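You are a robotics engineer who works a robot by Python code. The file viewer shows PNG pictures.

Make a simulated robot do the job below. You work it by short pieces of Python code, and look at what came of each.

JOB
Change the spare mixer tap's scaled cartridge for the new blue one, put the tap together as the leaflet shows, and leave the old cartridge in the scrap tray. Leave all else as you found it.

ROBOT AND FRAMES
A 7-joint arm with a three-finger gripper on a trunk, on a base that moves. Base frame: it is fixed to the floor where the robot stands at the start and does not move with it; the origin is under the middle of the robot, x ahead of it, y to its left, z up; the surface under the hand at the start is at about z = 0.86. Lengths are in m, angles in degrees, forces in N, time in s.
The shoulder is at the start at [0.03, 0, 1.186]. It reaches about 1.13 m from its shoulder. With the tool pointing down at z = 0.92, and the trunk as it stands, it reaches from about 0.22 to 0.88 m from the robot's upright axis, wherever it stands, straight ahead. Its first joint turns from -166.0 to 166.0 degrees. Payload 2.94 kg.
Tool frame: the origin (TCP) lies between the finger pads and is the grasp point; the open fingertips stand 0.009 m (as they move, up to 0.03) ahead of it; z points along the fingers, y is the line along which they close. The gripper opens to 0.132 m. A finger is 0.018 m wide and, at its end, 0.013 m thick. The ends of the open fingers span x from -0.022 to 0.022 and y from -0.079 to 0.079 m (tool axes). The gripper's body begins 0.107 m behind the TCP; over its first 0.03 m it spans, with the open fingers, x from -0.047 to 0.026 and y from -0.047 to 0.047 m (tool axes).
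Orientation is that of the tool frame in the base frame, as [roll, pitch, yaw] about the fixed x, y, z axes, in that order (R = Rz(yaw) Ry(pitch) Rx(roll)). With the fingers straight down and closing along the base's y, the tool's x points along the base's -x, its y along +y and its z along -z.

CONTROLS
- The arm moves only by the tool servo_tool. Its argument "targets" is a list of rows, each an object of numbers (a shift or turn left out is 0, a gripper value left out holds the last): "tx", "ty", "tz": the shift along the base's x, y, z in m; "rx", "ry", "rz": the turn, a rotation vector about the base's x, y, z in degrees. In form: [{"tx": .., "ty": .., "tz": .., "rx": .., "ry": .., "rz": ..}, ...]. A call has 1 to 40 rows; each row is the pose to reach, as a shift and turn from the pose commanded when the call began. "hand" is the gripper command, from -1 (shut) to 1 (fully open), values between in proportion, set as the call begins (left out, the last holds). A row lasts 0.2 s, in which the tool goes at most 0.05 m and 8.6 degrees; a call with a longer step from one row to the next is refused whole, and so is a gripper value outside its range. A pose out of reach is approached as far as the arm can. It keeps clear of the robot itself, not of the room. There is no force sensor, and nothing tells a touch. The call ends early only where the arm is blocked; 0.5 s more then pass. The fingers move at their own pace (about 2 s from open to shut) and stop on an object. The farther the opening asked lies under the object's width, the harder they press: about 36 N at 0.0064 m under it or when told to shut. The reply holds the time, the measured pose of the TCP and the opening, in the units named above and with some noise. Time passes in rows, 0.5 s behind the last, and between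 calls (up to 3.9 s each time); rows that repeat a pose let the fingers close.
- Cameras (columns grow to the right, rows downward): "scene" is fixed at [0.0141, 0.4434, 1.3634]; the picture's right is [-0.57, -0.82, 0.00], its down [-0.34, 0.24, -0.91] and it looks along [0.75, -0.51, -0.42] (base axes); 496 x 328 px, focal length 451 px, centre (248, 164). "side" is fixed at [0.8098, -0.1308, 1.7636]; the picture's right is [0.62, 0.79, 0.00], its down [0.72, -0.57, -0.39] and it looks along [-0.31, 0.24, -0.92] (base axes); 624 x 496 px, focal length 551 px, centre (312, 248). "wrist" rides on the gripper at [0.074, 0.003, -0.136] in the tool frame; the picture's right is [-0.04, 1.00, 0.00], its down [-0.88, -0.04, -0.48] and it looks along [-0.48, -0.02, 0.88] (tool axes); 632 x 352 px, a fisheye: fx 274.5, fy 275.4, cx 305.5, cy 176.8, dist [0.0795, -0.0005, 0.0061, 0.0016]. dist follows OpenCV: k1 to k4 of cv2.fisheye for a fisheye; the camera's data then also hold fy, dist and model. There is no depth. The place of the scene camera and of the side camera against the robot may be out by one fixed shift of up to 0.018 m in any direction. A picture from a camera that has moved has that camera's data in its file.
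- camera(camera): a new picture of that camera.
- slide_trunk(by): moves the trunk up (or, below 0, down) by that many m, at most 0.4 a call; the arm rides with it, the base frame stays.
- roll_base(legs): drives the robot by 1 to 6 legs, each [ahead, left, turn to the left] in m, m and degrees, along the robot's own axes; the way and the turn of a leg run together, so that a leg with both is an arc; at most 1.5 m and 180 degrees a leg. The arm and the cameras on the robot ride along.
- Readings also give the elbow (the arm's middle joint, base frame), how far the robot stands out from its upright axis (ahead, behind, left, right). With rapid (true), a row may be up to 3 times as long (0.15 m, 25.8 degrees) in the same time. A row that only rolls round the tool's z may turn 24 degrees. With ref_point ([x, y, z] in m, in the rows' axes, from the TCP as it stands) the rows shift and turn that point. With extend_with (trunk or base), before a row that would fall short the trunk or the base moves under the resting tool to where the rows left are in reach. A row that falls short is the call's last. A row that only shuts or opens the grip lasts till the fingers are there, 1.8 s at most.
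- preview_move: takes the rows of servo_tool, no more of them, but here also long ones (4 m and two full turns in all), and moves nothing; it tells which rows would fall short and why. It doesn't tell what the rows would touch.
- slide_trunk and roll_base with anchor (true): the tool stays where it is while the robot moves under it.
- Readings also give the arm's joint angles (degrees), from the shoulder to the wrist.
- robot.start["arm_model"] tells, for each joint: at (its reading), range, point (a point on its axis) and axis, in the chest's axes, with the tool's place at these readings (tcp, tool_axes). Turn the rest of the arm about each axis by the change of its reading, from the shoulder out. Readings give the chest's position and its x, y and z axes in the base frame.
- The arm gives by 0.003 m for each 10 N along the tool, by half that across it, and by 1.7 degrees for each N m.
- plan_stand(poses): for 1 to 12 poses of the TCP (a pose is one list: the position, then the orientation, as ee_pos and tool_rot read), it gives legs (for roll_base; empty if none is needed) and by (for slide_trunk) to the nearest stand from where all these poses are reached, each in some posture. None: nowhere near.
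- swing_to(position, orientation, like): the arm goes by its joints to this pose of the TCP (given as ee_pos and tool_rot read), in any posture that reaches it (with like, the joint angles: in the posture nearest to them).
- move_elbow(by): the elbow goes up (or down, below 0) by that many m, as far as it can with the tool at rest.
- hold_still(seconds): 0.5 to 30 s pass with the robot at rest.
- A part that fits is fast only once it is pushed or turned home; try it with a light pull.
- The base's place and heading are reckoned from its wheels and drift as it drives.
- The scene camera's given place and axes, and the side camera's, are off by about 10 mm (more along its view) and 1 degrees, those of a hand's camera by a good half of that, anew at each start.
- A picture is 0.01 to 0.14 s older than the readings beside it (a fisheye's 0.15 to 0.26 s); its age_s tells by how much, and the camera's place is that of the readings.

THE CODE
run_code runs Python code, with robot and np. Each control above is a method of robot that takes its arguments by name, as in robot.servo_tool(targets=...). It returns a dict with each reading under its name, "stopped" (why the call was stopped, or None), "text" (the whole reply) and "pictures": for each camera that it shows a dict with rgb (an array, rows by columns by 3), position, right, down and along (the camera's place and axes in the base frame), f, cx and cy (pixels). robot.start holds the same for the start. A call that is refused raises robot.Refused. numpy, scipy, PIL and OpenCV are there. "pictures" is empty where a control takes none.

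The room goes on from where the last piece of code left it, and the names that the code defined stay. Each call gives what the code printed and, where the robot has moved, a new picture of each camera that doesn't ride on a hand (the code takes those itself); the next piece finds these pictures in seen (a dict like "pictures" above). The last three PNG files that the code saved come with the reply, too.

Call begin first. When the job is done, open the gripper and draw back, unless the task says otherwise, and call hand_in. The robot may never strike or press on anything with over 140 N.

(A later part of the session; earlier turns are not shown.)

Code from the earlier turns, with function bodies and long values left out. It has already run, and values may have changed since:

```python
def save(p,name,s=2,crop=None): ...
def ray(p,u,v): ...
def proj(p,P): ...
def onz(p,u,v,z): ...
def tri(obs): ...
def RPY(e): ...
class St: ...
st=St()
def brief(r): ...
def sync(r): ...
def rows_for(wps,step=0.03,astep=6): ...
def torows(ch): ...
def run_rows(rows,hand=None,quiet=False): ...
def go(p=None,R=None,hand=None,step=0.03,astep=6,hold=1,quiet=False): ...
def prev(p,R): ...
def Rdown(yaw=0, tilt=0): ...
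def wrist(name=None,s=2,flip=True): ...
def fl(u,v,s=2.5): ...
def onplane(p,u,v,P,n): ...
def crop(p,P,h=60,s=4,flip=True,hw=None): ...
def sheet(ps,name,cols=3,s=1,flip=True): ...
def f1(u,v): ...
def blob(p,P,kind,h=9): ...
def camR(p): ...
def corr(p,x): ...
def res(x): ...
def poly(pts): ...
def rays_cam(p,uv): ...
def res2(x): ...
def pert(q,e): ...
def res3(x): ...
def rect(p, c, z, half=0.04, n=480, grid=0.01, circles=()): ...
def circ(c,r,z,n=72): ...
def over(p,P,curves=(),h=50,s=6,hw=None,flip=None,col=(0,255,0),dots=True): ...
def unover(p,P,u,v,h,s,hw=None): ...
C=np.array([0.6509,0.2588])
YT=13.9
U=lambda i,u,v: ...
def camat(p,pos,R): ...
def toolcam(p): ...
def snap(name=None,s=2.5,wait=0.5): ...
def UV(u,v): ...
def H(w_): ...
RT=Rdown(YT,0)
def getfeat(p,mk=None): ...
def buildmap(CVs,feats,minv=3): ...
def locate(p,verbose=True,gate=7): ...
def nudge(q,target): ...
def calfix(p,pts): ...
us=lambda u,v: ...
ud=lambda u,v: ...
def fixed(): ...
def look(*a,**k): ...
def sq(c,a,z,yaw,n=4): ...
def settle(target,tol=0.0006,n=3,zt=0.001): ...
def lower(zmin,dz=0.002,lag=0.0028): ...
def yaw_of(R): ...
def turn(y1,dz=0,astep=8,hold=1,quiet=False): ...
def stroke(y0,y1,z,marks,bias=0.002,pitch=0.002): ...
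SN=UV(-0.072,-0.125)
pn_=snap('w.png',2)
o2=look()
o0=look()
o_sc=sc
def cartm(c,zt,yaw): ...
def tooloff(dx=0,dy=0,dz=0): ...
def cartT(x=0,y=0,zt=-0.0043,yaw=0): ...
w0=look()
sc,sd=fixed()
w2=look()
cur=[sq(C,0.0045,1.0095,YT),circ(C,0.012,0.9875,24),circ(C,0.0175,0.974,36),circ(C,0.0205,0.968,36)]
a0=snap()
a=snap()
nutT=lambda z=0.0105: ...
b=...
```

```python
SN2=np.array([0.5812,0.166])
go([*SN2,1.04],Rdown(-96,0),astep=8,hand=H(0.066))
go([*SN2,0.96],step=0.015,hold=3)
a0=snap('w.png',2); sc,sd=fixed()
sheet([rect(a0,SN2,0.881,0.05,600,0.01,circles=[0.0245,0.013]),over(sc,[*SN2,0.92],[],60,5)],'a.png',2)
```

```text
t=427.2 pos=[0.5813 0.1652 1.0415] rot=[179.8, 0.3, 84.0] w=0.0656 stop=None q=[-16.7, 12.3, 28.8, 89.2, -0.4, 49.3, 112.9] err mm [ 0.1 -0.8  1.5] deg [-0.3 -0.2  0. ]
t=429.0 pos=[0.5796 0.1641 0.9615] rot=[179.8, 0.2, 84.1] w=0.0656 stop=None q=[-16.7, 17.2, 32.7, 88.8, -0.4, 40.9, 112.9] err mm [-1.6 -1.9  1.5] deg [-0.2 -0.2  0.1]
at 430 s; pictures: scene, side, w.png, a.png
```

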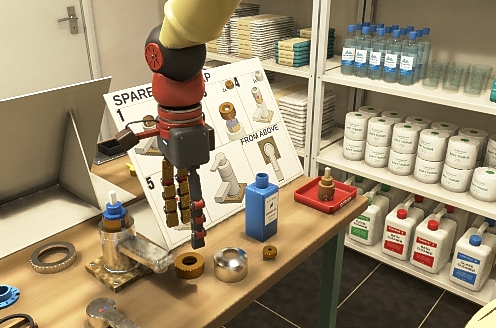

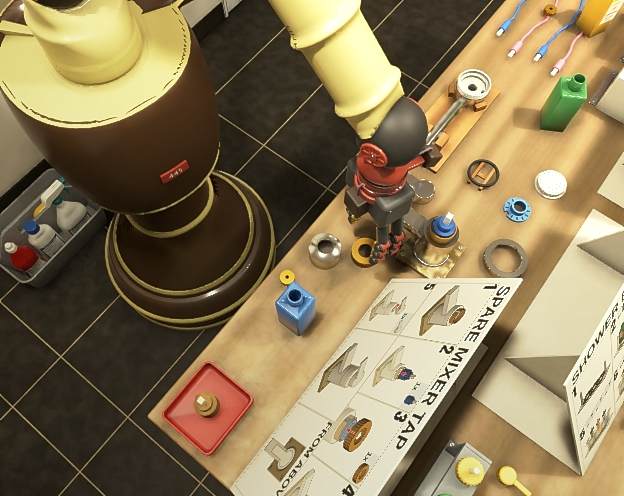

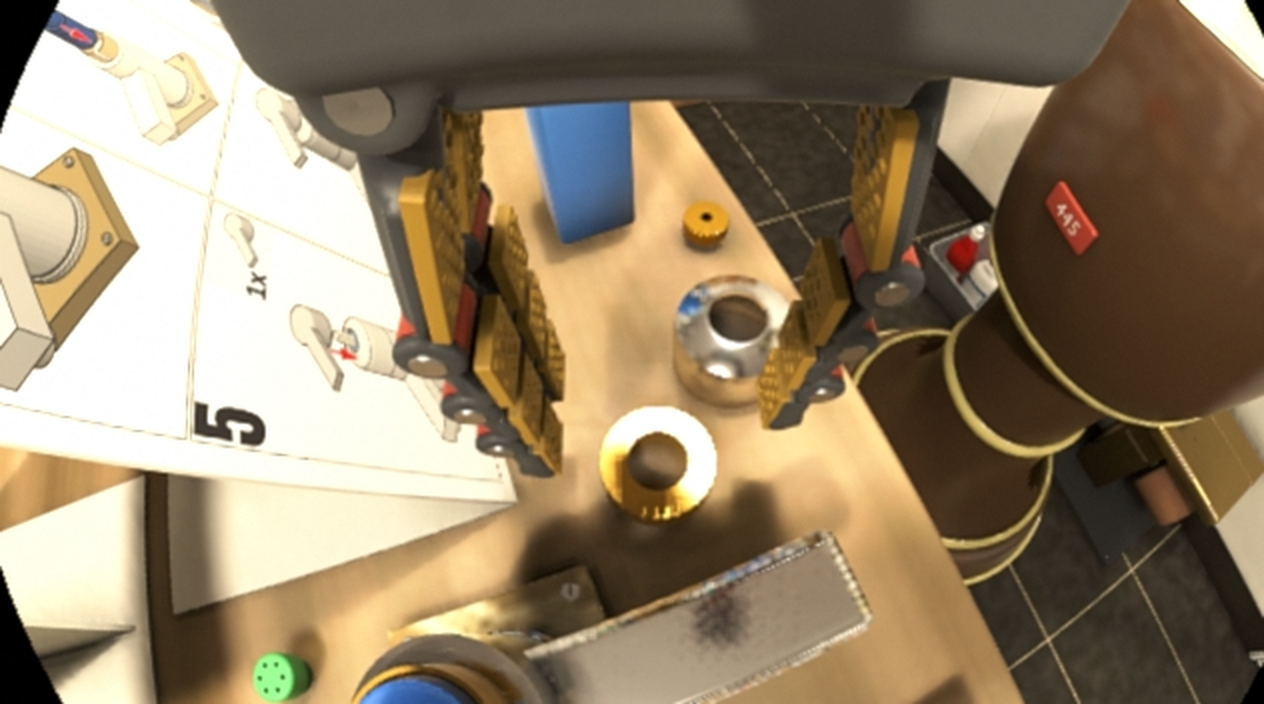

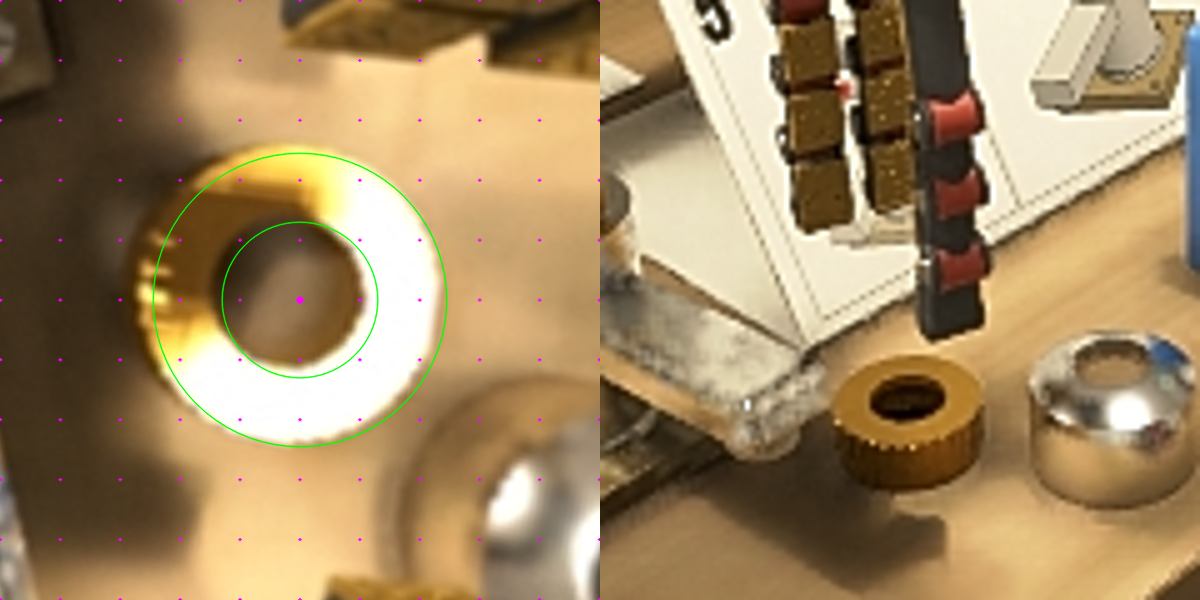

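```python
go([st.p[0]+0.0012,st.p[1]+0.0015,0.918],step=0.008,hold=2)
a1=snap(); sc1,_=fixed()
def changed(pa,pb,P,h=14):
    u,v=proj(pa,P).astype(int); A=pa['rgb'][v-h:v+h,u-h:u+h].astype(float).mean(2);B=pb['rgb'][v-h:v+h,u-h:u+h].astype(float).mean(2)
    A-=A.mean();B-=B.mean(); return (A*B).sum()/np.sqrt((A*A).sum()*(B*B).sum())
sheet([over(toolcam(a1),[0,0,0.036],nutT(0.037),50,6),over(sc1,[*SN2,0.90],[],50,6)],'a.png',2)
```

```text
t=431.2 pos=[0.5821 0.1662 0.9156] rot=[179.8, 0.3, 84.1] w=0.0656 stop=None q=[-16.8, 20.7, 34.4, 87.6, -0.4, 36.9, 113.0] err mm [-0.3 -1.3 -2.4] deg [-0.3 -0.2  0.1]
at 432 s; pictures: scene, side, a.png
```

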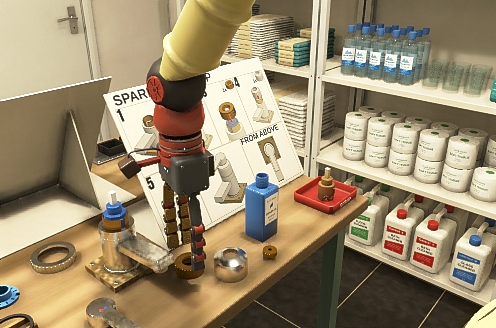

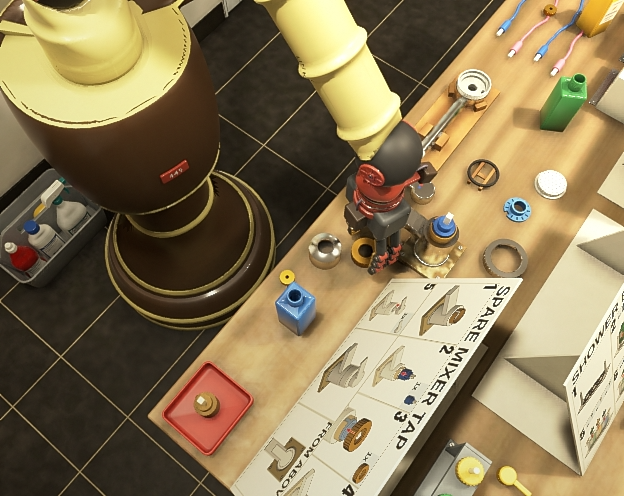

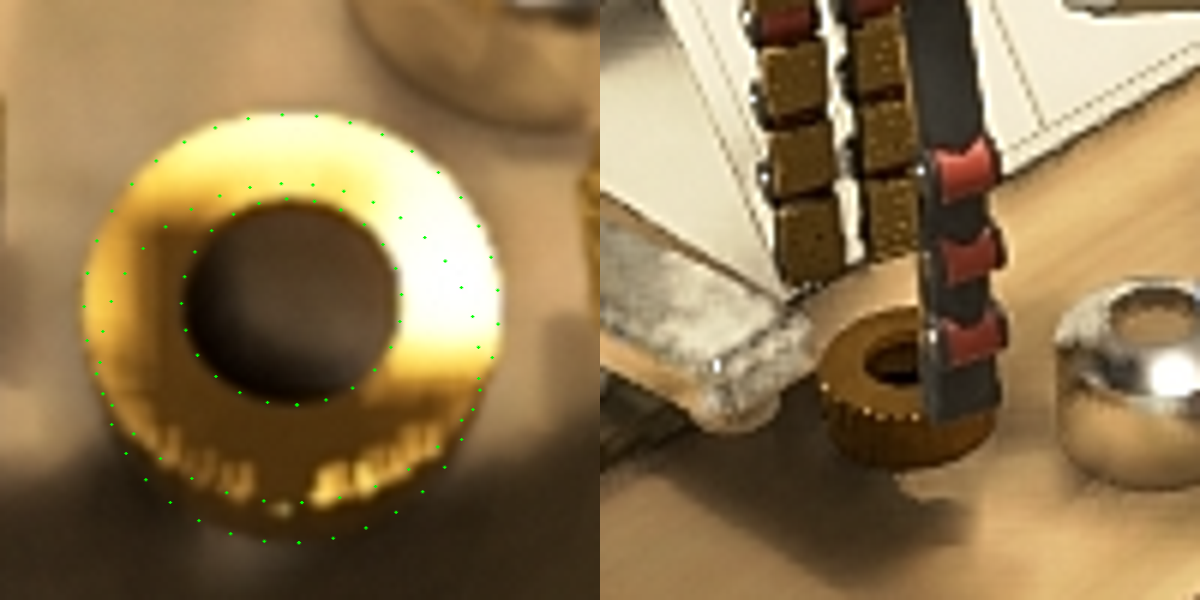

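```python
a2=snap(); cc=changed(toolcam(a1),toolcam(a2),np.array([0,0,0.036]),35); print(cc)
assert cc>0.95
r=go([*st.p[:2],0.8935],step=0.005,hold=2)
assert r['ee_pos'][2]<0.897
a3=snap()
go(hand=H(0.038),hold=6)
a4=snap(); print(a4['w'])
go([*st.p[:2],0.93],step=0.008,hold=0); go([*st.p[:2],1.06],step=0.02,hold=1)
a5=snap()
sheet([over(toolcam(x),[0,0,0.02],nutT(0.012),50,6) for x in (a3,a4,a5)],'a.png',3)
```

```text
0.9924909208936283
t=433.7 pos=[0.5826 0.1663 0.8947] rot=[179.8, 0.2, 84.1] w=0.0656 stop=None q=[-16.8, 22.7, 35.3, 86.7, -0.4, 35.0, 113.1] err mm [ 0.2 -1.2  1.2] deg [-0.2 -0.2  0.1]
t=436.8 pos=[0.5825 0.1652 0.8938] rot=[179.9, 0.3, 84.1] w=0.0484 stop=None q=[-16.8, 22.8, 35.2, 86.6, -0.5, 35.1, 113.1] err mm [ 0.1 -2.3  0.3] deg [-0.3 -0.1  0.1]
0.0484
t=438.7 pos=[0.5823 0.1663 0.9315] rot=[179.9, 0.3, 84.1] w=0.0484 stop=None q=[-16.8, 19.7, 33.8, 87.8, -0.5, 38.4, 113.1] err mm [-0.1 -1.2  1.5] deg [-0.3 -0.1  0.1]
t=440.8 pos=[0.5818 0.1681 1.0591] rot=[179.9, 0.3, 84.1] w=0.0484 stop=None q=[-17.0, 11.7, 27.8, 88.7, -0.4, 51.5, 113.1] err mm [-0.6  0.6 -0.9] deg [-0.3 -0.1  0.1]
at 441 s; pictures: scene, side, a.png
```

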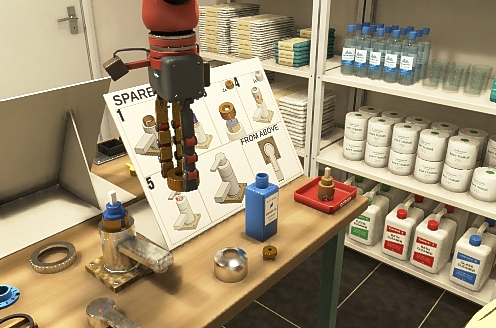

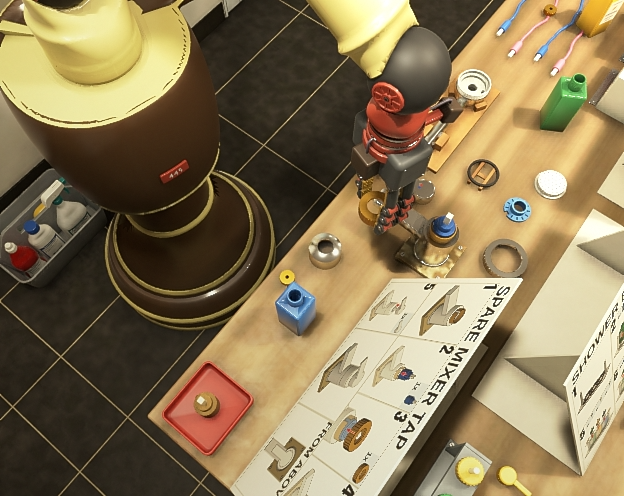

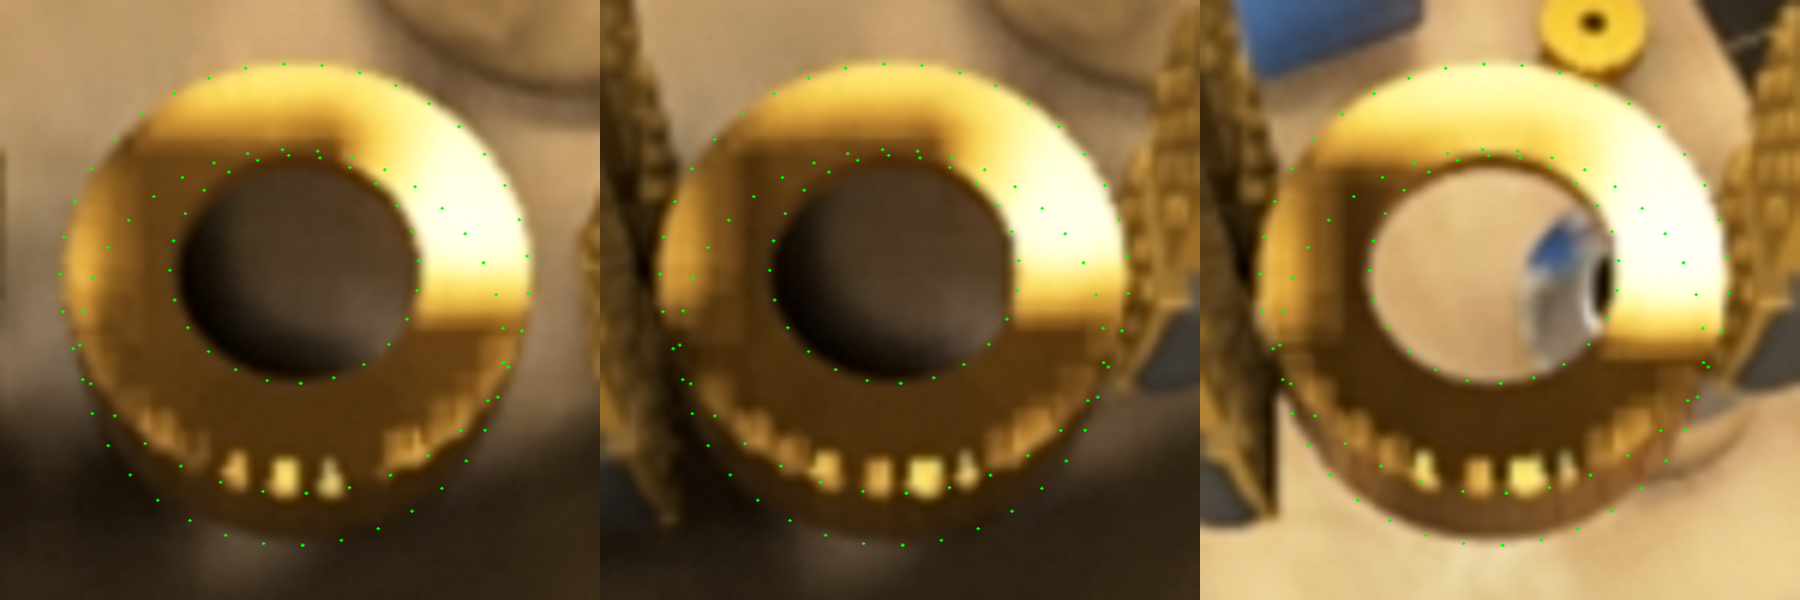

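```python
go([*st.p[:2],1.07],hold=0,quiet=True)
go([*C,1.07],RT,astep=8,hold=2)
q=settle([*C,1.07]); sc,sd=fixed()
cur=[sq(C,0.0045,1.0095,YT),circ(C,0.012,0.9875,24),circ(C,0.0175,0.974,36)]
sheet([over(q,[*C,1.0],cur,50,6),over(sc,[*C,1.0],cur,50,6)],'a.png',2)
```

```text
t=445.3 pos=[0.6526 0.2588 1.069 ] rot=[179.9, 0.1, -166.2] w=0.0484 stop=None q=[-22.5, 24.9, 22.3, 73.0, 0.1, 59.4, 8.6] err mm [ 1.7  0.  -1. ] deg [ 0.1 -0.1 -0.1]
loc n 244 inl 213 tcp [0.6512 0.2598 1.0683] d mm [ 0.3  1.  -1.7] deg [-0.03  0.12 -0.12] | ee-cmd [ 2.   0.4 -1.4]
loc n 216 inl 193 tcp [0.6511 0.2591 1.0703] d mm [ 0.5  1.4 -1.4] deg [-0.01  0.1  -0.15] | ee-cmd [ 0.2 -0.2 -0.3]
at 447 s; pictures: scene, side, a.png
```

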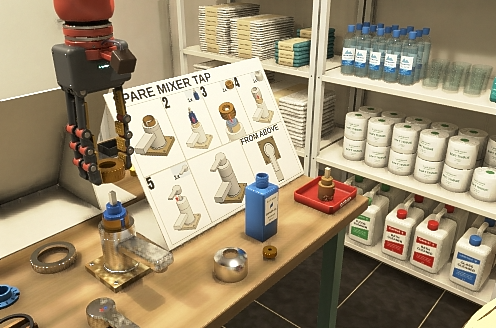

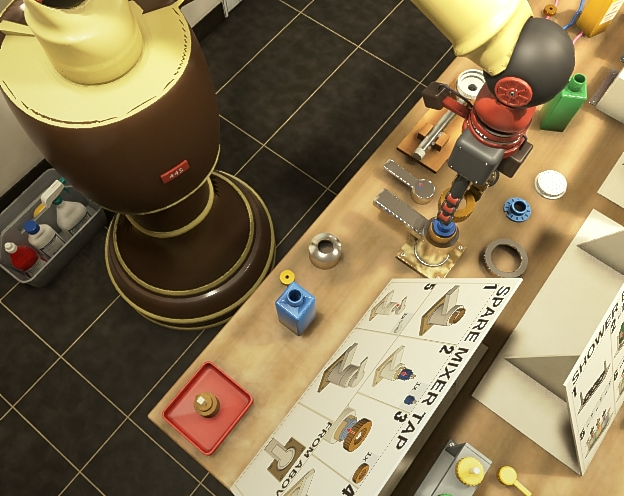

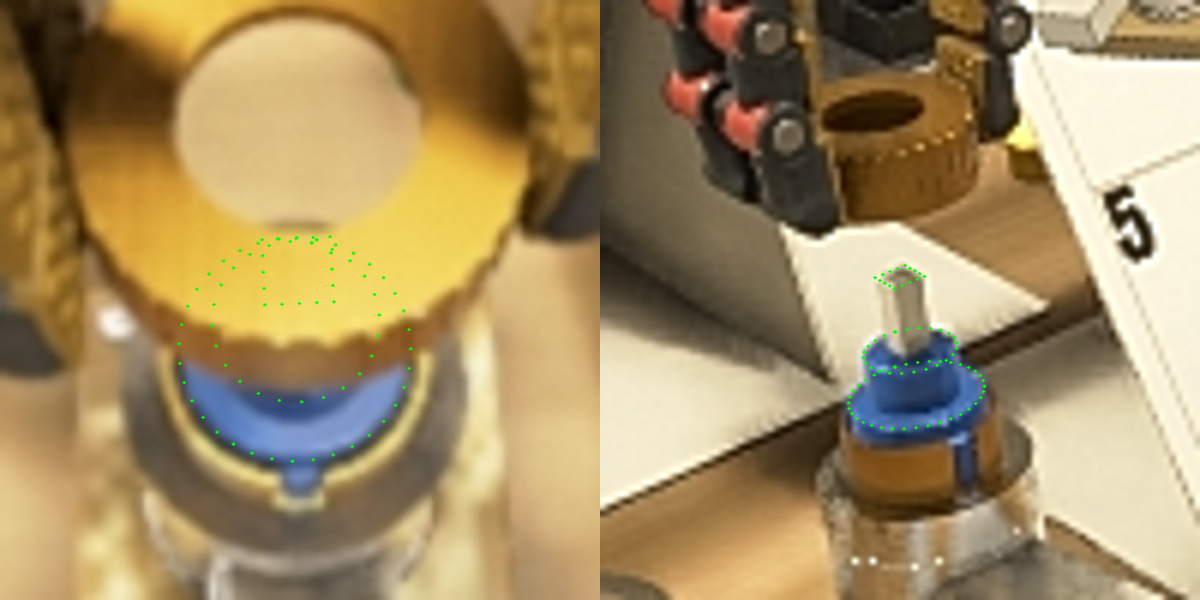

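```python
TG=np.array([0.6508,0.2587])
go([*st.p[:2],1.012],step=0.006,hold=2)
q=settle([*TG,1.010],tol=0.0004); off=q['tp'][2]-st.p[2]
out=[q]
for i in range(7):
    go([*st.p[:2],st.p[2]-0.003],step=0.0015,hold=1,quiet=True); a=look(); out.append(a)
    if a['tp'][2]-st.p[2]>0.0025: print('resists'); break
sc,sd=fixed()
sheet([over(toolcam(a),[0,0,0.02],[],50,6) for a in out[-5:]]+[over(sc,[*C,0.98],[],50,6)],'a.png',3)
```

```text
t=449.7 pos=[0.6519 0.2578 1.0115] rot=[-180.0, 0.0, -166.2] w=0.0484 stop=None q=[-22.4, 27.4, 24.7, 73.5, 0.1, 54.0, 8.6] err mm [ 1.3  0.  -0.5] deg [-0.  -0.  -0.1]
loc n 183 inl 146 tcp [0.6511 0.2588 1.0123] d mm [0.5 1.  0.3] deg [-0.02  0.06 -0.14] | ee-cmd [1.5 0.1 0.1]
loc n 189 inl 156 tcp [0.6503 0.2591 1.0098] d mm [0.1 1.4 0. ] deg [-0.02  0.04 -0.14] | ee-cmd [ 1.5 -1.5  1.3]
loc n 195 inl 160 tcp [0.6512 0.2586 1.01  ] d mm [0.4 1.2 0. ] deg [-0.03  0.08 -0.15] | ee-cmd [ 0.9 -0.   0.7]
loc n 183 inl 148 tcp [0.6519 0.258  1.0069] d mm [ 1.2  0.6 -0. ] deg [-0.02  0.09 -0.15] | ee-cmd [ 1.8 -0.7 -1.2]
loc n 180 inl 149 tcp [0.6508 0.2582 1.0032] d mm [ 0.1  0.8 -0.8] deg [-0.03  0.05 -0.16] | ee-cmd [-0.2  0.2  0.4]
loc n 179 inl 148 tcp [0.651  0.2578 1.0015] d mm [0.3 0.5 0.5] deg [ 0.12  0.12 -0.17] | ee-cmd [ 0.6 -1.5  0.5]
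loc n 170 inl 136 tcp [0.6503 0.2579 0.9978] d mm [-0.5  0.6 -0.2] deg [ 0.02  0.   -0.16] | ee-cmd [-0.7 -1.   1.2]
loc n 160 inl 124 tcp [0.6505 0.2584 0.9955] d mm [-0.3  1.   0.6] deg [ 0.07 -0.   -0.13] | ee-cmd [ 0.3 -0.8  0.9]
loc n 156 inl 118 tcp [0.6504 0.2585 0.9956] d mm [-0.4  1.1  3.6] deg [ 0.09 -0.05 -0.13] | ee-cmd [ 0.3 -0.8  3.9]
resists
at 461 s; pictures: scene, side, a.png
```

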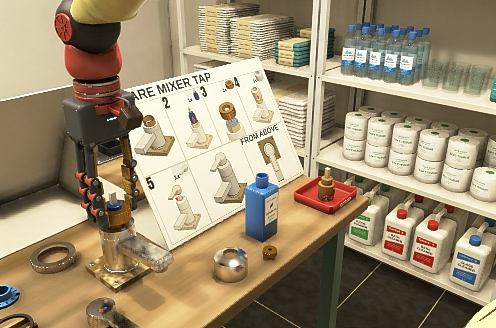

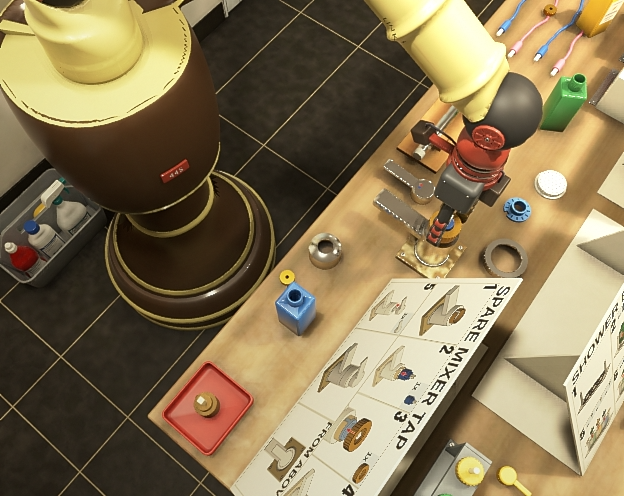

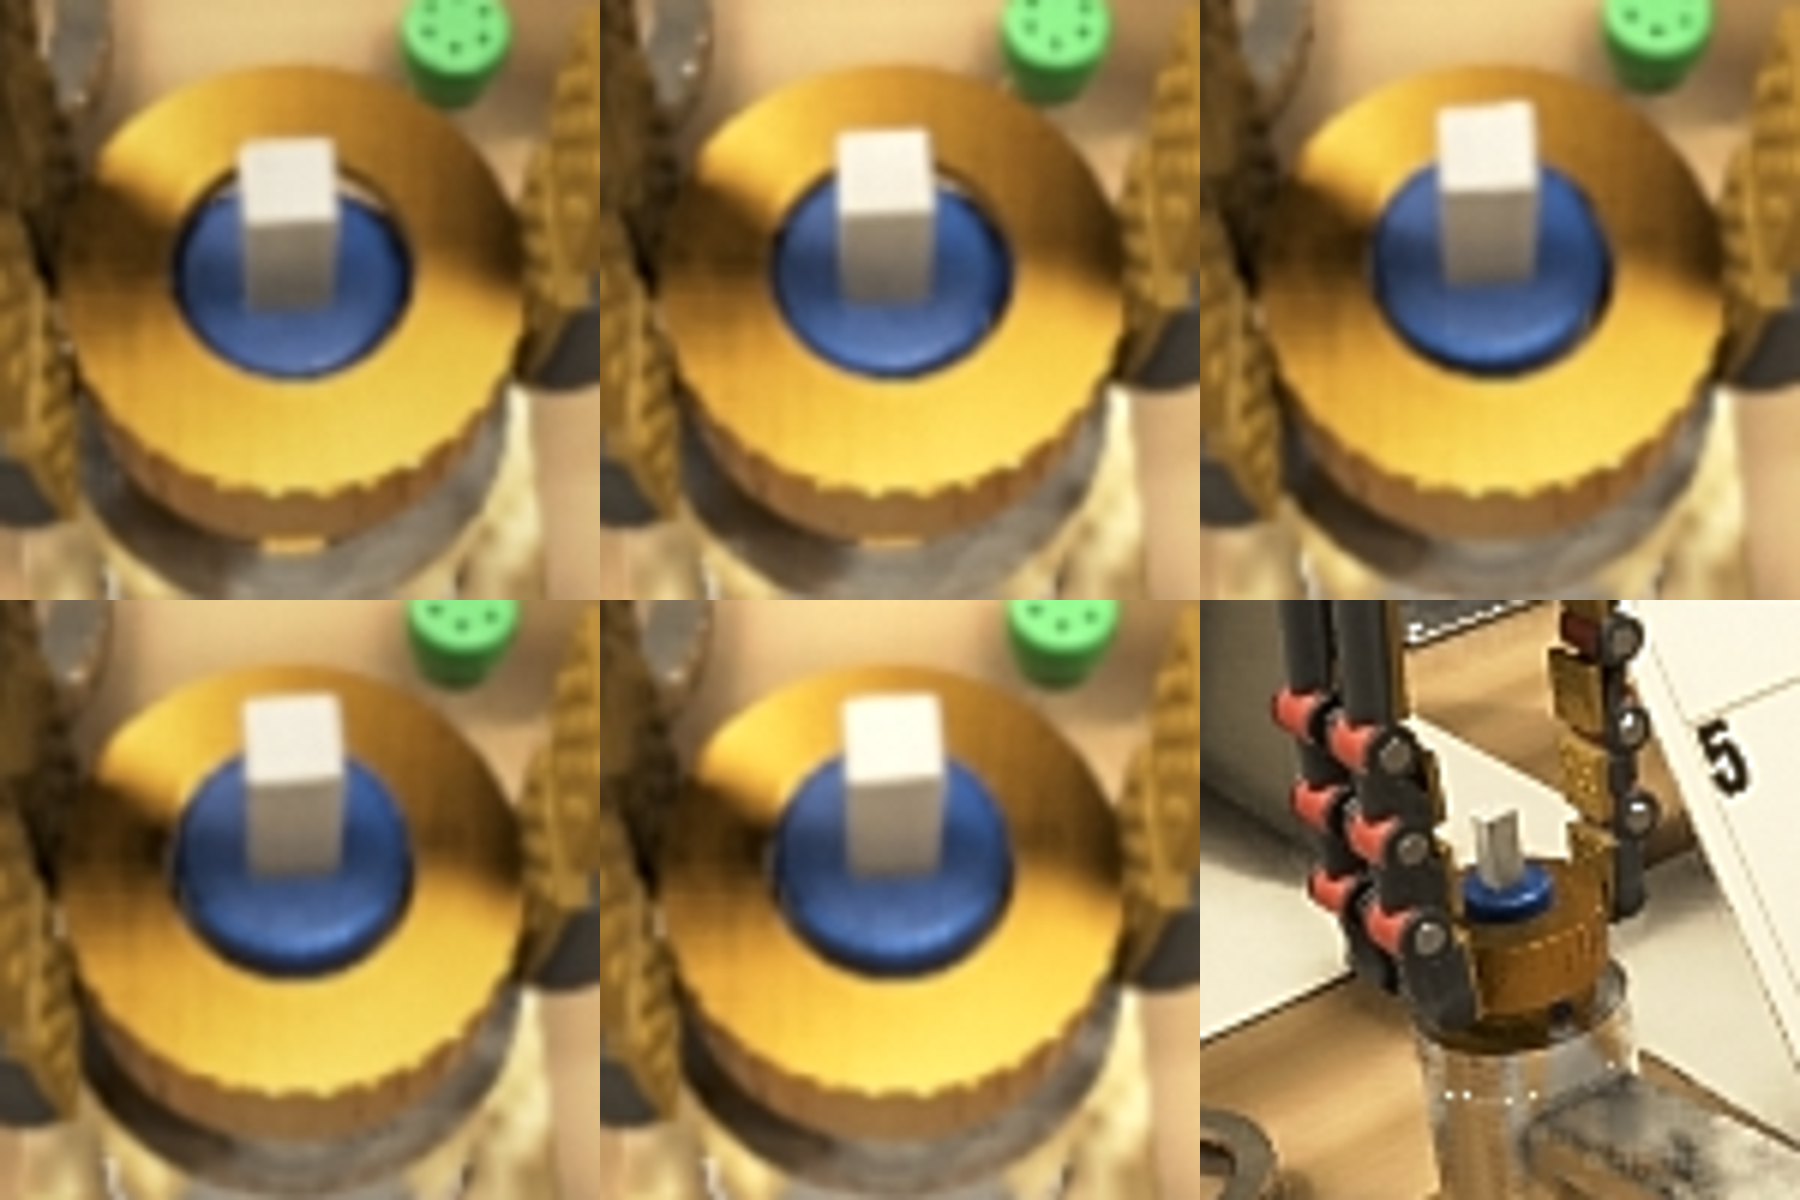

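```python
go([C[0],C[1]-0.0005,0.9935],hold=1,quiet=True)
turn(100)
def cw(marks,pitch=0.0015,astep=8,stop=2.0):
    out=[]
    for y in marks:
        turn(y,dz=pitch*(y-yaw_of(st.R))/360,astep=astep,quiet=True); a=locate(snap(),False); out.append(a); e=yaw_of(RPY(a['rot']))-y
        print(y,'cmd z',round(st.p[2],4),'ee',a['ee'],'loc',a['tp'],'yaw err',round(e,1),round(yaw_of(a['tR'])-y,1),a['w'])
        if abs(e)>stop: break
    return out
out=cw([60,14,-30,-76,-120]); tot=220
z0=st.p[2]
go([*st.p[:2],0.998],step=0.002,hold=2); a=snap(); print(a['ee'])
go([*st.p[:2],0.9945],step=0.002,hold=1)
sc,sd=fixed()
sheet([over(toolcam(a),[0,0,0.02],[],50,6) for a in out[-4:]+[a]]+[over(sc,[*C,0.98],[],50,6)],'a.png',3)
```

```text
t=463.8 pos=[0.6529 0.2565 0.994 ] rot=[179.8, 0.3, -81.0] w=0.0484 stop=None q=[-22.2, 28.3, 25.5, 73.3, 0.4, 52.6, -77.0] err mm [ 2.  -1.8  0.5] deg [ 0.3  0.2 -1. ]
60 cmd z 0.9933 ee [0.6518 0.2573 0.9949] loc [0.6509 0.2581 0.9945] yaw err 0.2 0.1 0.0484
14 cmd z 0.9931 ee [0.6513 0.2577 0.9947] loc [0.6507 0.2584 0.9941] yaw err -0.1 -0.0 0.0484
-30 cmd z 0.993 ee [0.651  0.2568 0.9938] loc [0.6505 0.2589 0.9937] yaw err 0.1 -0.1 0.0484
-76 cmd z 0.9928 ee [0.6512 0.2573 0.9936] loc [0.6509 0.2583 0.994 ] yaw err 0.0 0.1 0.0484
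-120 cmd z 0.9926 ee [0.6511 0.2578 0.9945] loc [0.6513 0.2584 0.9929] yaw err 0.0 -0.1 0.0484
t=474.8 pos=[0.6511 0.2578 0.9945] rot=[179.6, 0.0, 60.0] w=0.0484 stop=None q=[-22.5, 27.8, 25.8, 73.7, -0.2, 52.0, 142.6] err mm [ 0.2 -0.5 -3.5] deg [-0.2 -0.3 -0. ]
[0.6511 0.2578 0.9945]
t=476.0 pos=[0.651  0.2578 0.9945] rot=[179.6, 0.0, 60.0] w=0.0484 stop=None q=[-22.5, 27.9, 25.8, 73.6, -0.2, 52.0, 142.6] err mm [ 0.1 -0.5  0. ] deg [-0.2 -0.3 -0. ]
at 476 s; pictures: scene, side, a.png
```

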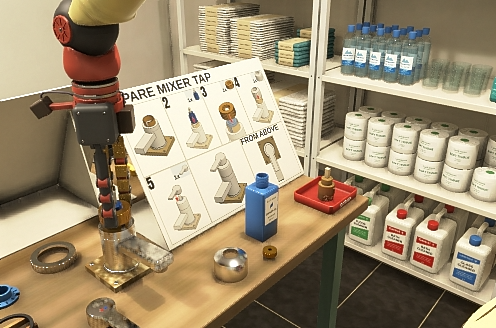

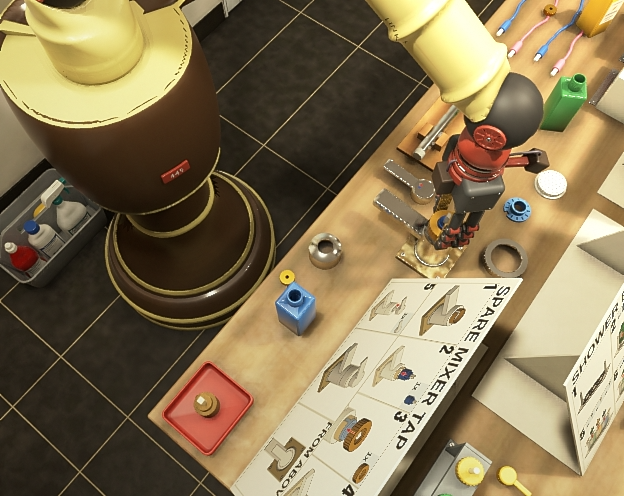

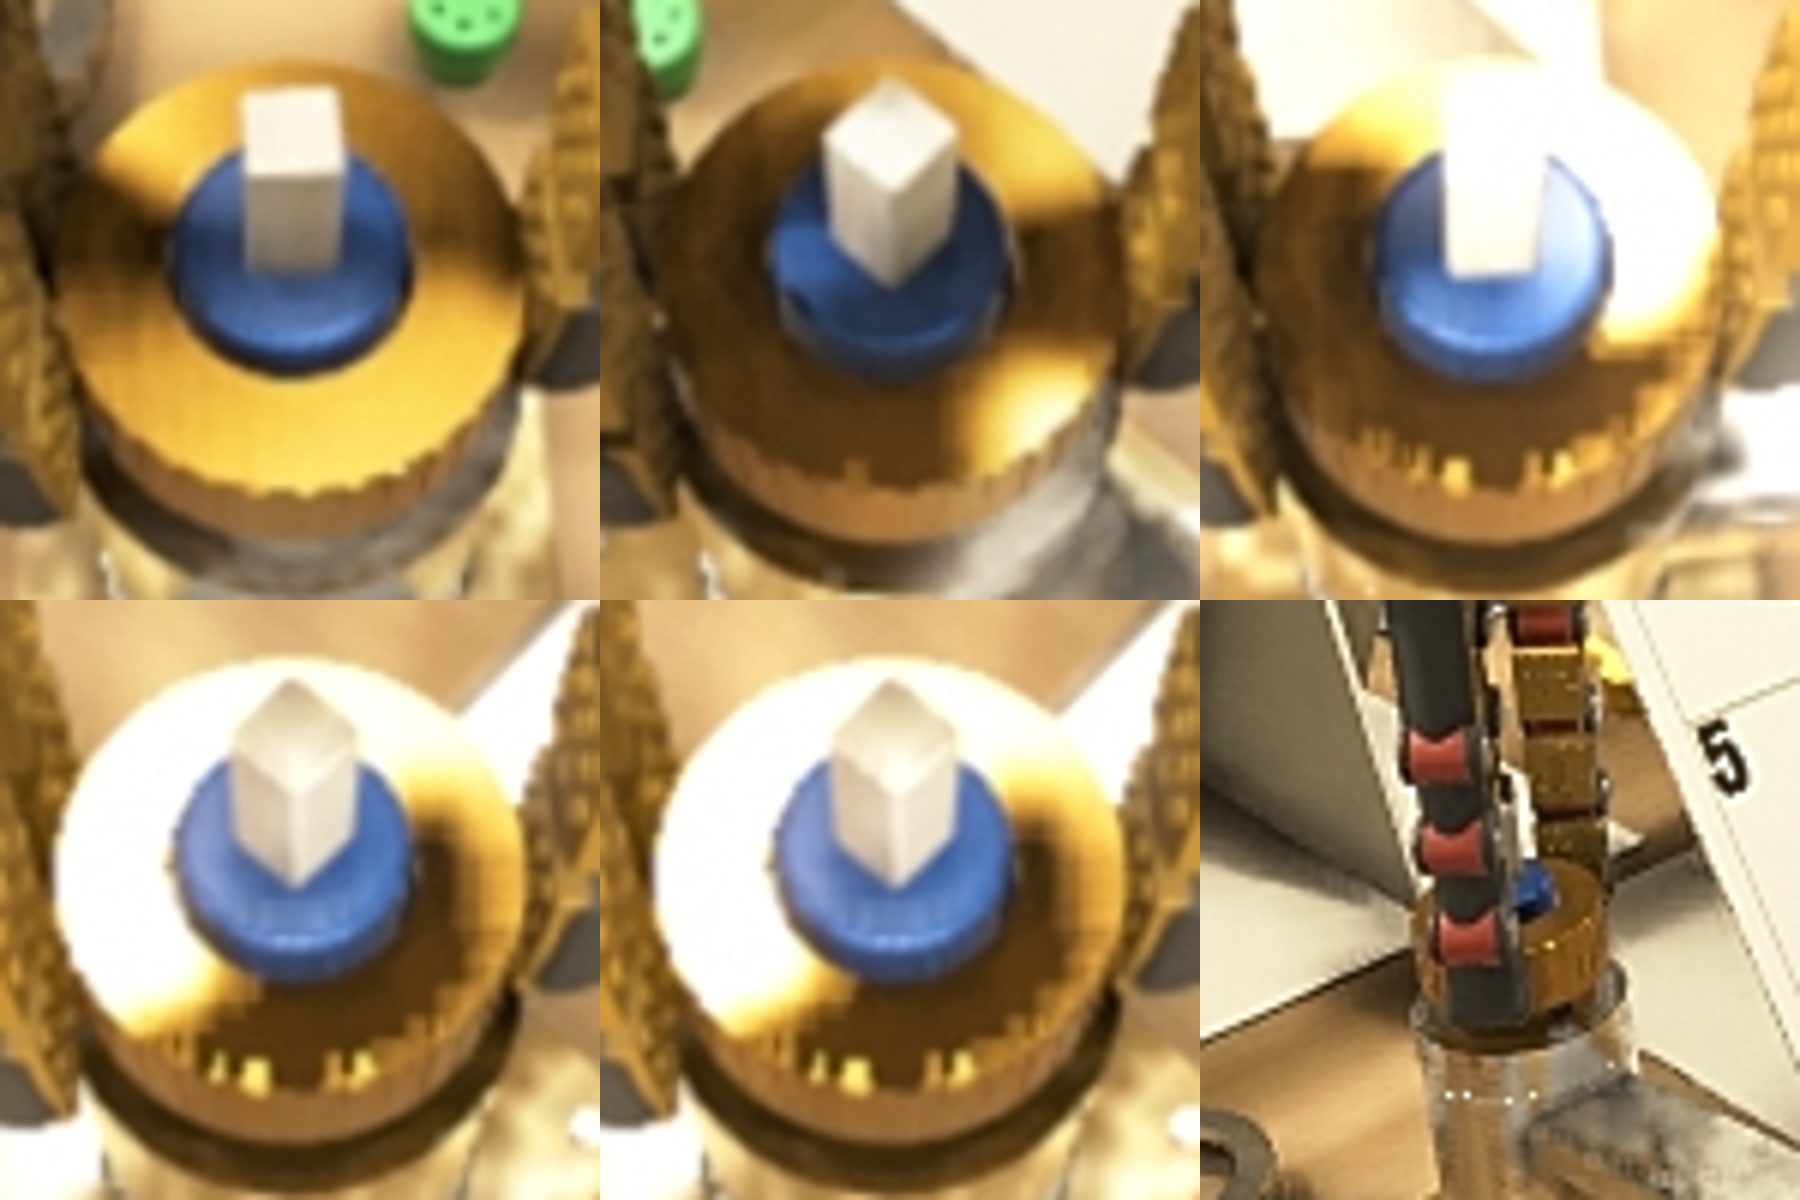

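```python
def regrip(y0,z):
    go(hand=H(0.068),hold=3,quiet=True)
    turn(y0,quiet=True); go([C[0],C[1]-0.0003,z],hold=2,quiet=True)
    go(hand=H(0.038),hold=5,quiet=True)
zs=0.9925
for k in range(3):
    regrip(100,zs); go(st.p+[0,0,-0.001],hold=0,quiet=True)
    out=cw([60,14,-30,-76,-120]); tot+=100-yaw_of(st.R); zs-=0.001; print('total',tot)
    if len(out)<5: break
    go(st.p+[0,0,0.001],hold=0,quiet=True)
sc,sd=fixed()
sheet([over(toolcam(a),[0,0,0.02],[],50,6) for a in out]+[over(sc,[*C,0.98],[],50,6)],'a.png',3)
```

```text
60 cmd z 0.9913 ee [0.6514 0.2574 0.9926] loc [0.6508 0.2585 0.9926] yaw err -0.1 -0.1 0.0485
14 cmd z 0.9911 ee [0.6512 0.2574 0.9925] loc [0.6513 0.2583 0.9921] yaw err 0.1 0.1 0.0485
-30 cmd z 0.991 ee [0.651  0.2576 0.9923] loc [0.651  0.2586 0.9916] yaw err -0.2 -0.2 0.0485
-76 cmd z 0.9908 ee [0.6506 0.2578 0.991 ] loc [0.6509 0.2582 0.9925] yaw err -0.3 -0.1 0.0485
-120 cmd z 0.9906 ee [0.6508 0.2579 0.9908] loc [0.6503 0.2594 0.9918] yaw err -0.2 -0.2 0.0485
total 440.0
60 cmd z 0.9903 ee [0.6511 0.2559 0.9909] loc [0.6502 0.2576 0.9908] yaw err -0.3 -0.3 0.0484
14 cmd z 0.9901 ee [0.6498 0.258  0.9917] loc [0.6499 0.2584 0.9905] yaw err -0.2 -0.2 0.0484
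-30 cmd z 0.99 ee [0.6496 0.2583 0.9909] loc [0.6501 0.2592 0.9903] yaw err -0.2 -0.2 0.0484
-76 cmd z 0.9898 ee [0.6515 0.2594 0.9897] loc [0.6506 0.2599 0.9909] yaw err -0.1 0.1 0.0484
-120 cmd z 0.9896 ee [0.6525 0.2588 0.9905] loc [0.6511 0.26   0.9905] yaw err -0.3 -0.3 0.0484
total 660.0
60 cmd z 0.9893 ee [0.6511 0.2578 0.9894] loc [0.6508 0.2582 0.9904] yaw err -0.2 -0.1 0.0484
14 cmd z 0.9891 ee [0.6516 0.257  0.9909] loc [0.6507 0.2585 0.99  ] yaw err -0.2 -0.1 0.0484
-30 cmd z 0.989 ee [0.6515 0.2574 0.9907] loc [0.6507 0.2588 0.9897] yaw err 0.1 0.1 0.0484
-76 cmd z 0.9888 ee [0.6515 0.2594 0.9906] loc [0.651  0.2584 0.9905] yaw err 0.2 0.3 0.0484
-120 cmd z 0.9886 ee [0.6519 0.2595 0.9904] loc [0.6506 0.2594 0.9896] yaw err 0.0 0.1 0.0484
total 880.0
at 542 s; pictures: scene, side, a.png
```

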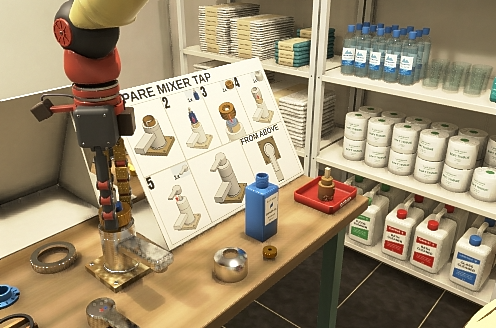

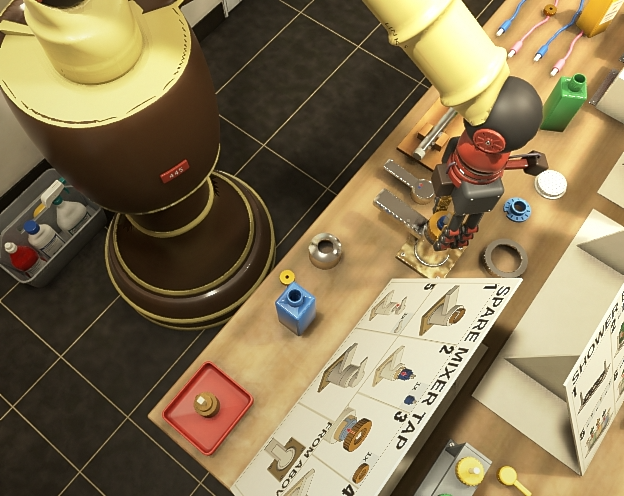

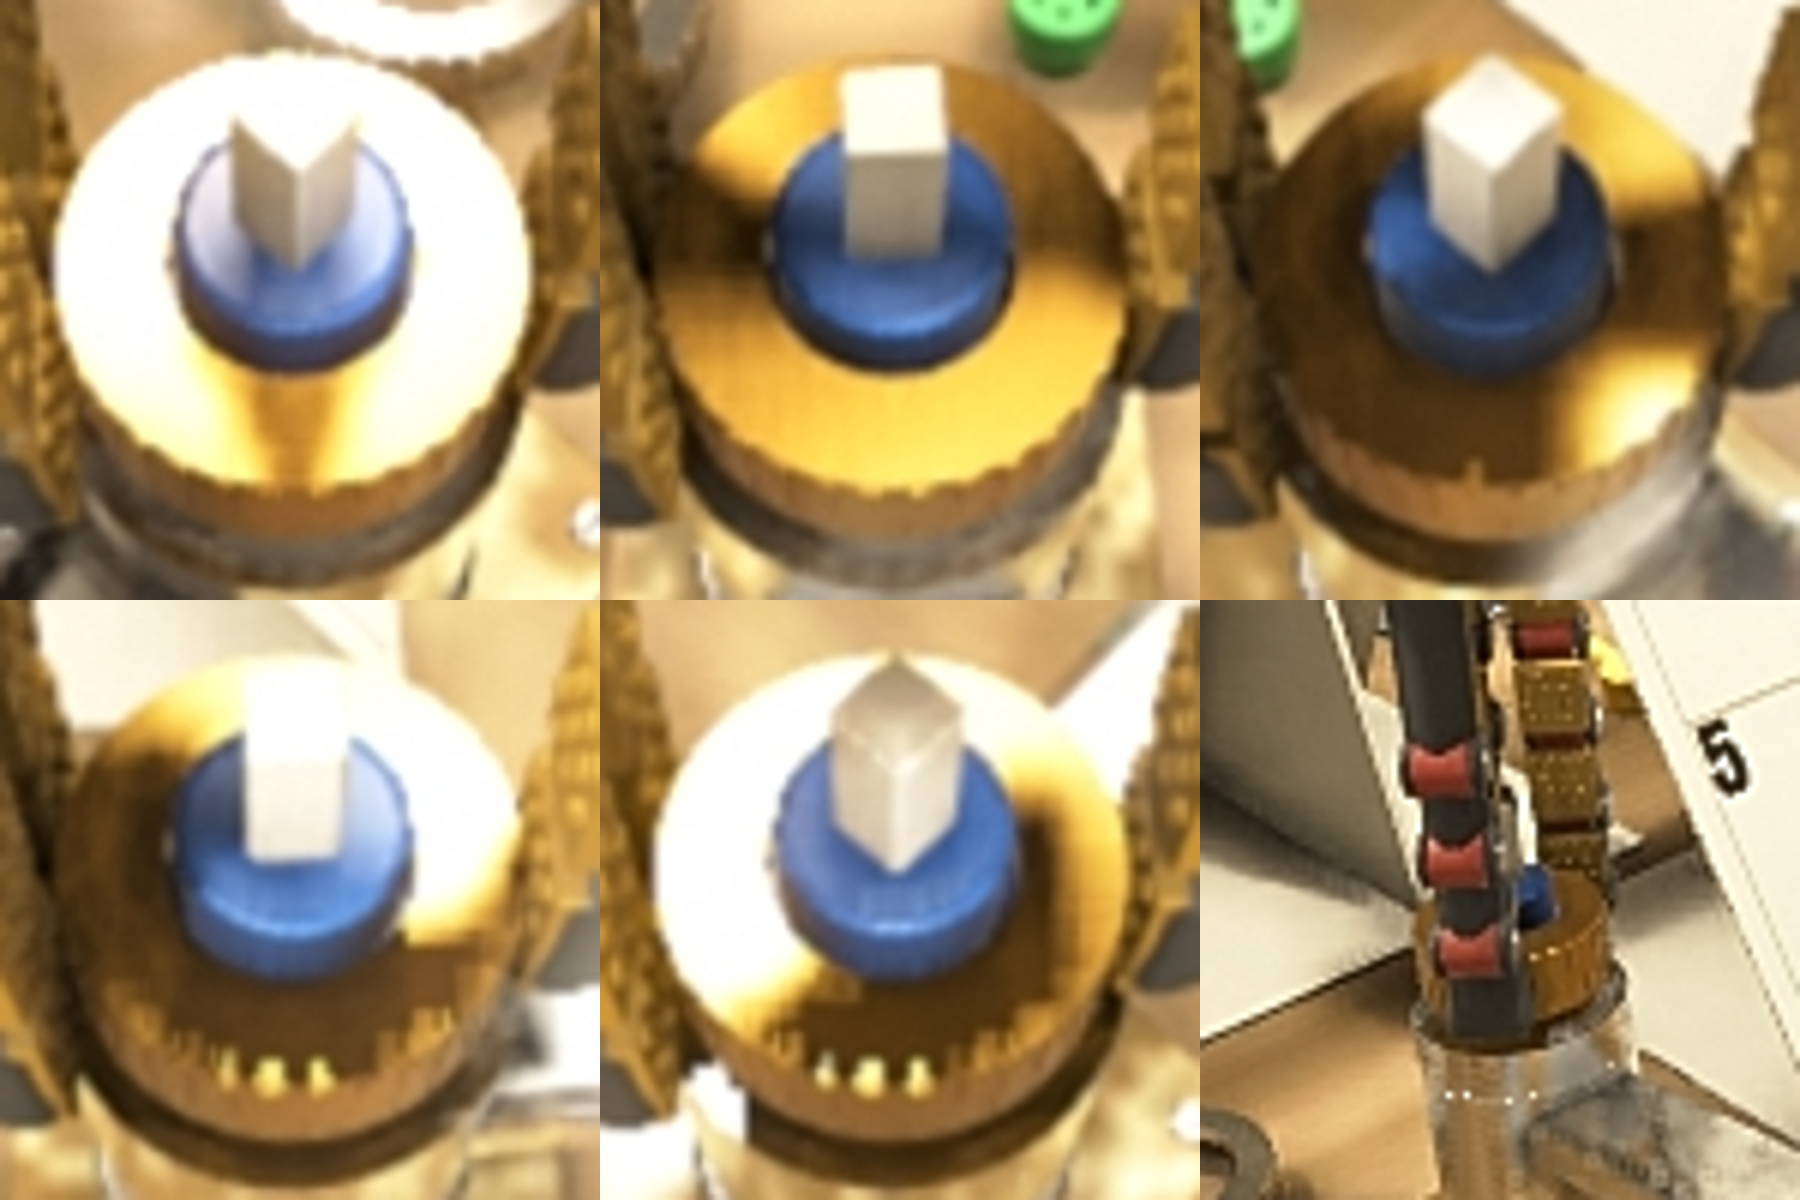

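```python
regrip(100,0.9895); go(st.p+[0,0,-0.001],hold=0,quiet=True)
out=cw([70,40,20,0]+list(range(-10,-121,-10)),astep=5,stop=1.0)
print('total',tot+100-yaw_of(st.R))
sheet([over(toolcam(a),[0,0,0.02],[],50,6) for a in out[-6:]],'a.png',3)
```

```text
70 cmd z 0.9884 ee [0.6514 0.2586 0.9895] loc [0.6511 0.2583 0.9887] yaw err -0.1 -0.1 0.0481
40 cmd z 0.9882 ee [0.6521 0.2572 0.9897] loc [0.6509 0.2585 0.9885] yaw err -0.4 -0.3 0.0481
20 cmd z 0.9882 ee [0.652  0.2573 0.9896] loc [0.6509 0.2586 0.9883] yaw err -0.1 -0.1 0.0481
0 cmd z 0.9881 ee [0.6519 0.2574 0.9895] loc [0.6509 0.2586 0.9884] yaw err -0.1 -0.2 0.0481
-10 cmd z 0.988 ee [0.6519 0.2575 0.9895] loc [0.6507 0.2585 0.9884] yaw err 0.0 -0.1 0.0481
-20 cmd z 0.988 ee [0.6519 0.2575 0.9894] loc [0.6507 0.2586 0.9881] yaw err -0.2 -0.1 0.0481
-30 cmd z 0.988 ee [0.6519 0.2576 0.9894] loc [0.651  0.2587 0.988 ] yaw err -0.2 -0.2 0.0481
-40 cmd z 0.9879 ee [0.652  0.2577 0.9893] loc [0.6506 0.2587 0.988 ] yaw err -0.1 -0.1 0.0481
-50 cmd z 0.9879 ee [0.652  0.2577 0.9893] loc [0.6509 0.2586 0.988 ] yaw err 0.1 0.1 0.0481
-60 cmd z 0.9878 ee [0.6509 0.2582 0.9888] loc [0.6507 0.2588 0.9885] yaw err 0.0 0.1 0.0481
-70 cmd z 0.9878 ee [0.651  0.2582 0.9888] loc [0.6511 0.2587 0.9878] yaw err -0.1 0.0 0.0481
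-80 cmd z 0.9877 ee [0.651  0.2583 0.9888] loc [0.651  0.2577 0.9896] yaw err -0.1 0.1 0.0481
-90 cmd z 0.9877 ee [0.6511 0.2584 0.9887] loc [0.651  0.2589 0.9873] yaw err 0.0 0.1 0.0481
-100 cmd z 0.9877 ee [0.6512 0.2583 0.9887] loc [0.6508 0.2585 0.9887] yaw err -0.1 0.1 0.0481
-110 cmd z 0.9876 ee [0.6512 0.2583 0.9887] loc [0.6507 0.2586 0.9877] yaw err 0.3 0.5 0.0481
-120 cmd z 0.9876 ee [0.6513 0.2583 0.9887] loc [0.6504 0.2588 0.9877] yaw err 0.3 0.5 0.0481
total 1100.0
at 576 s; pictures: scene, side, a.png
```

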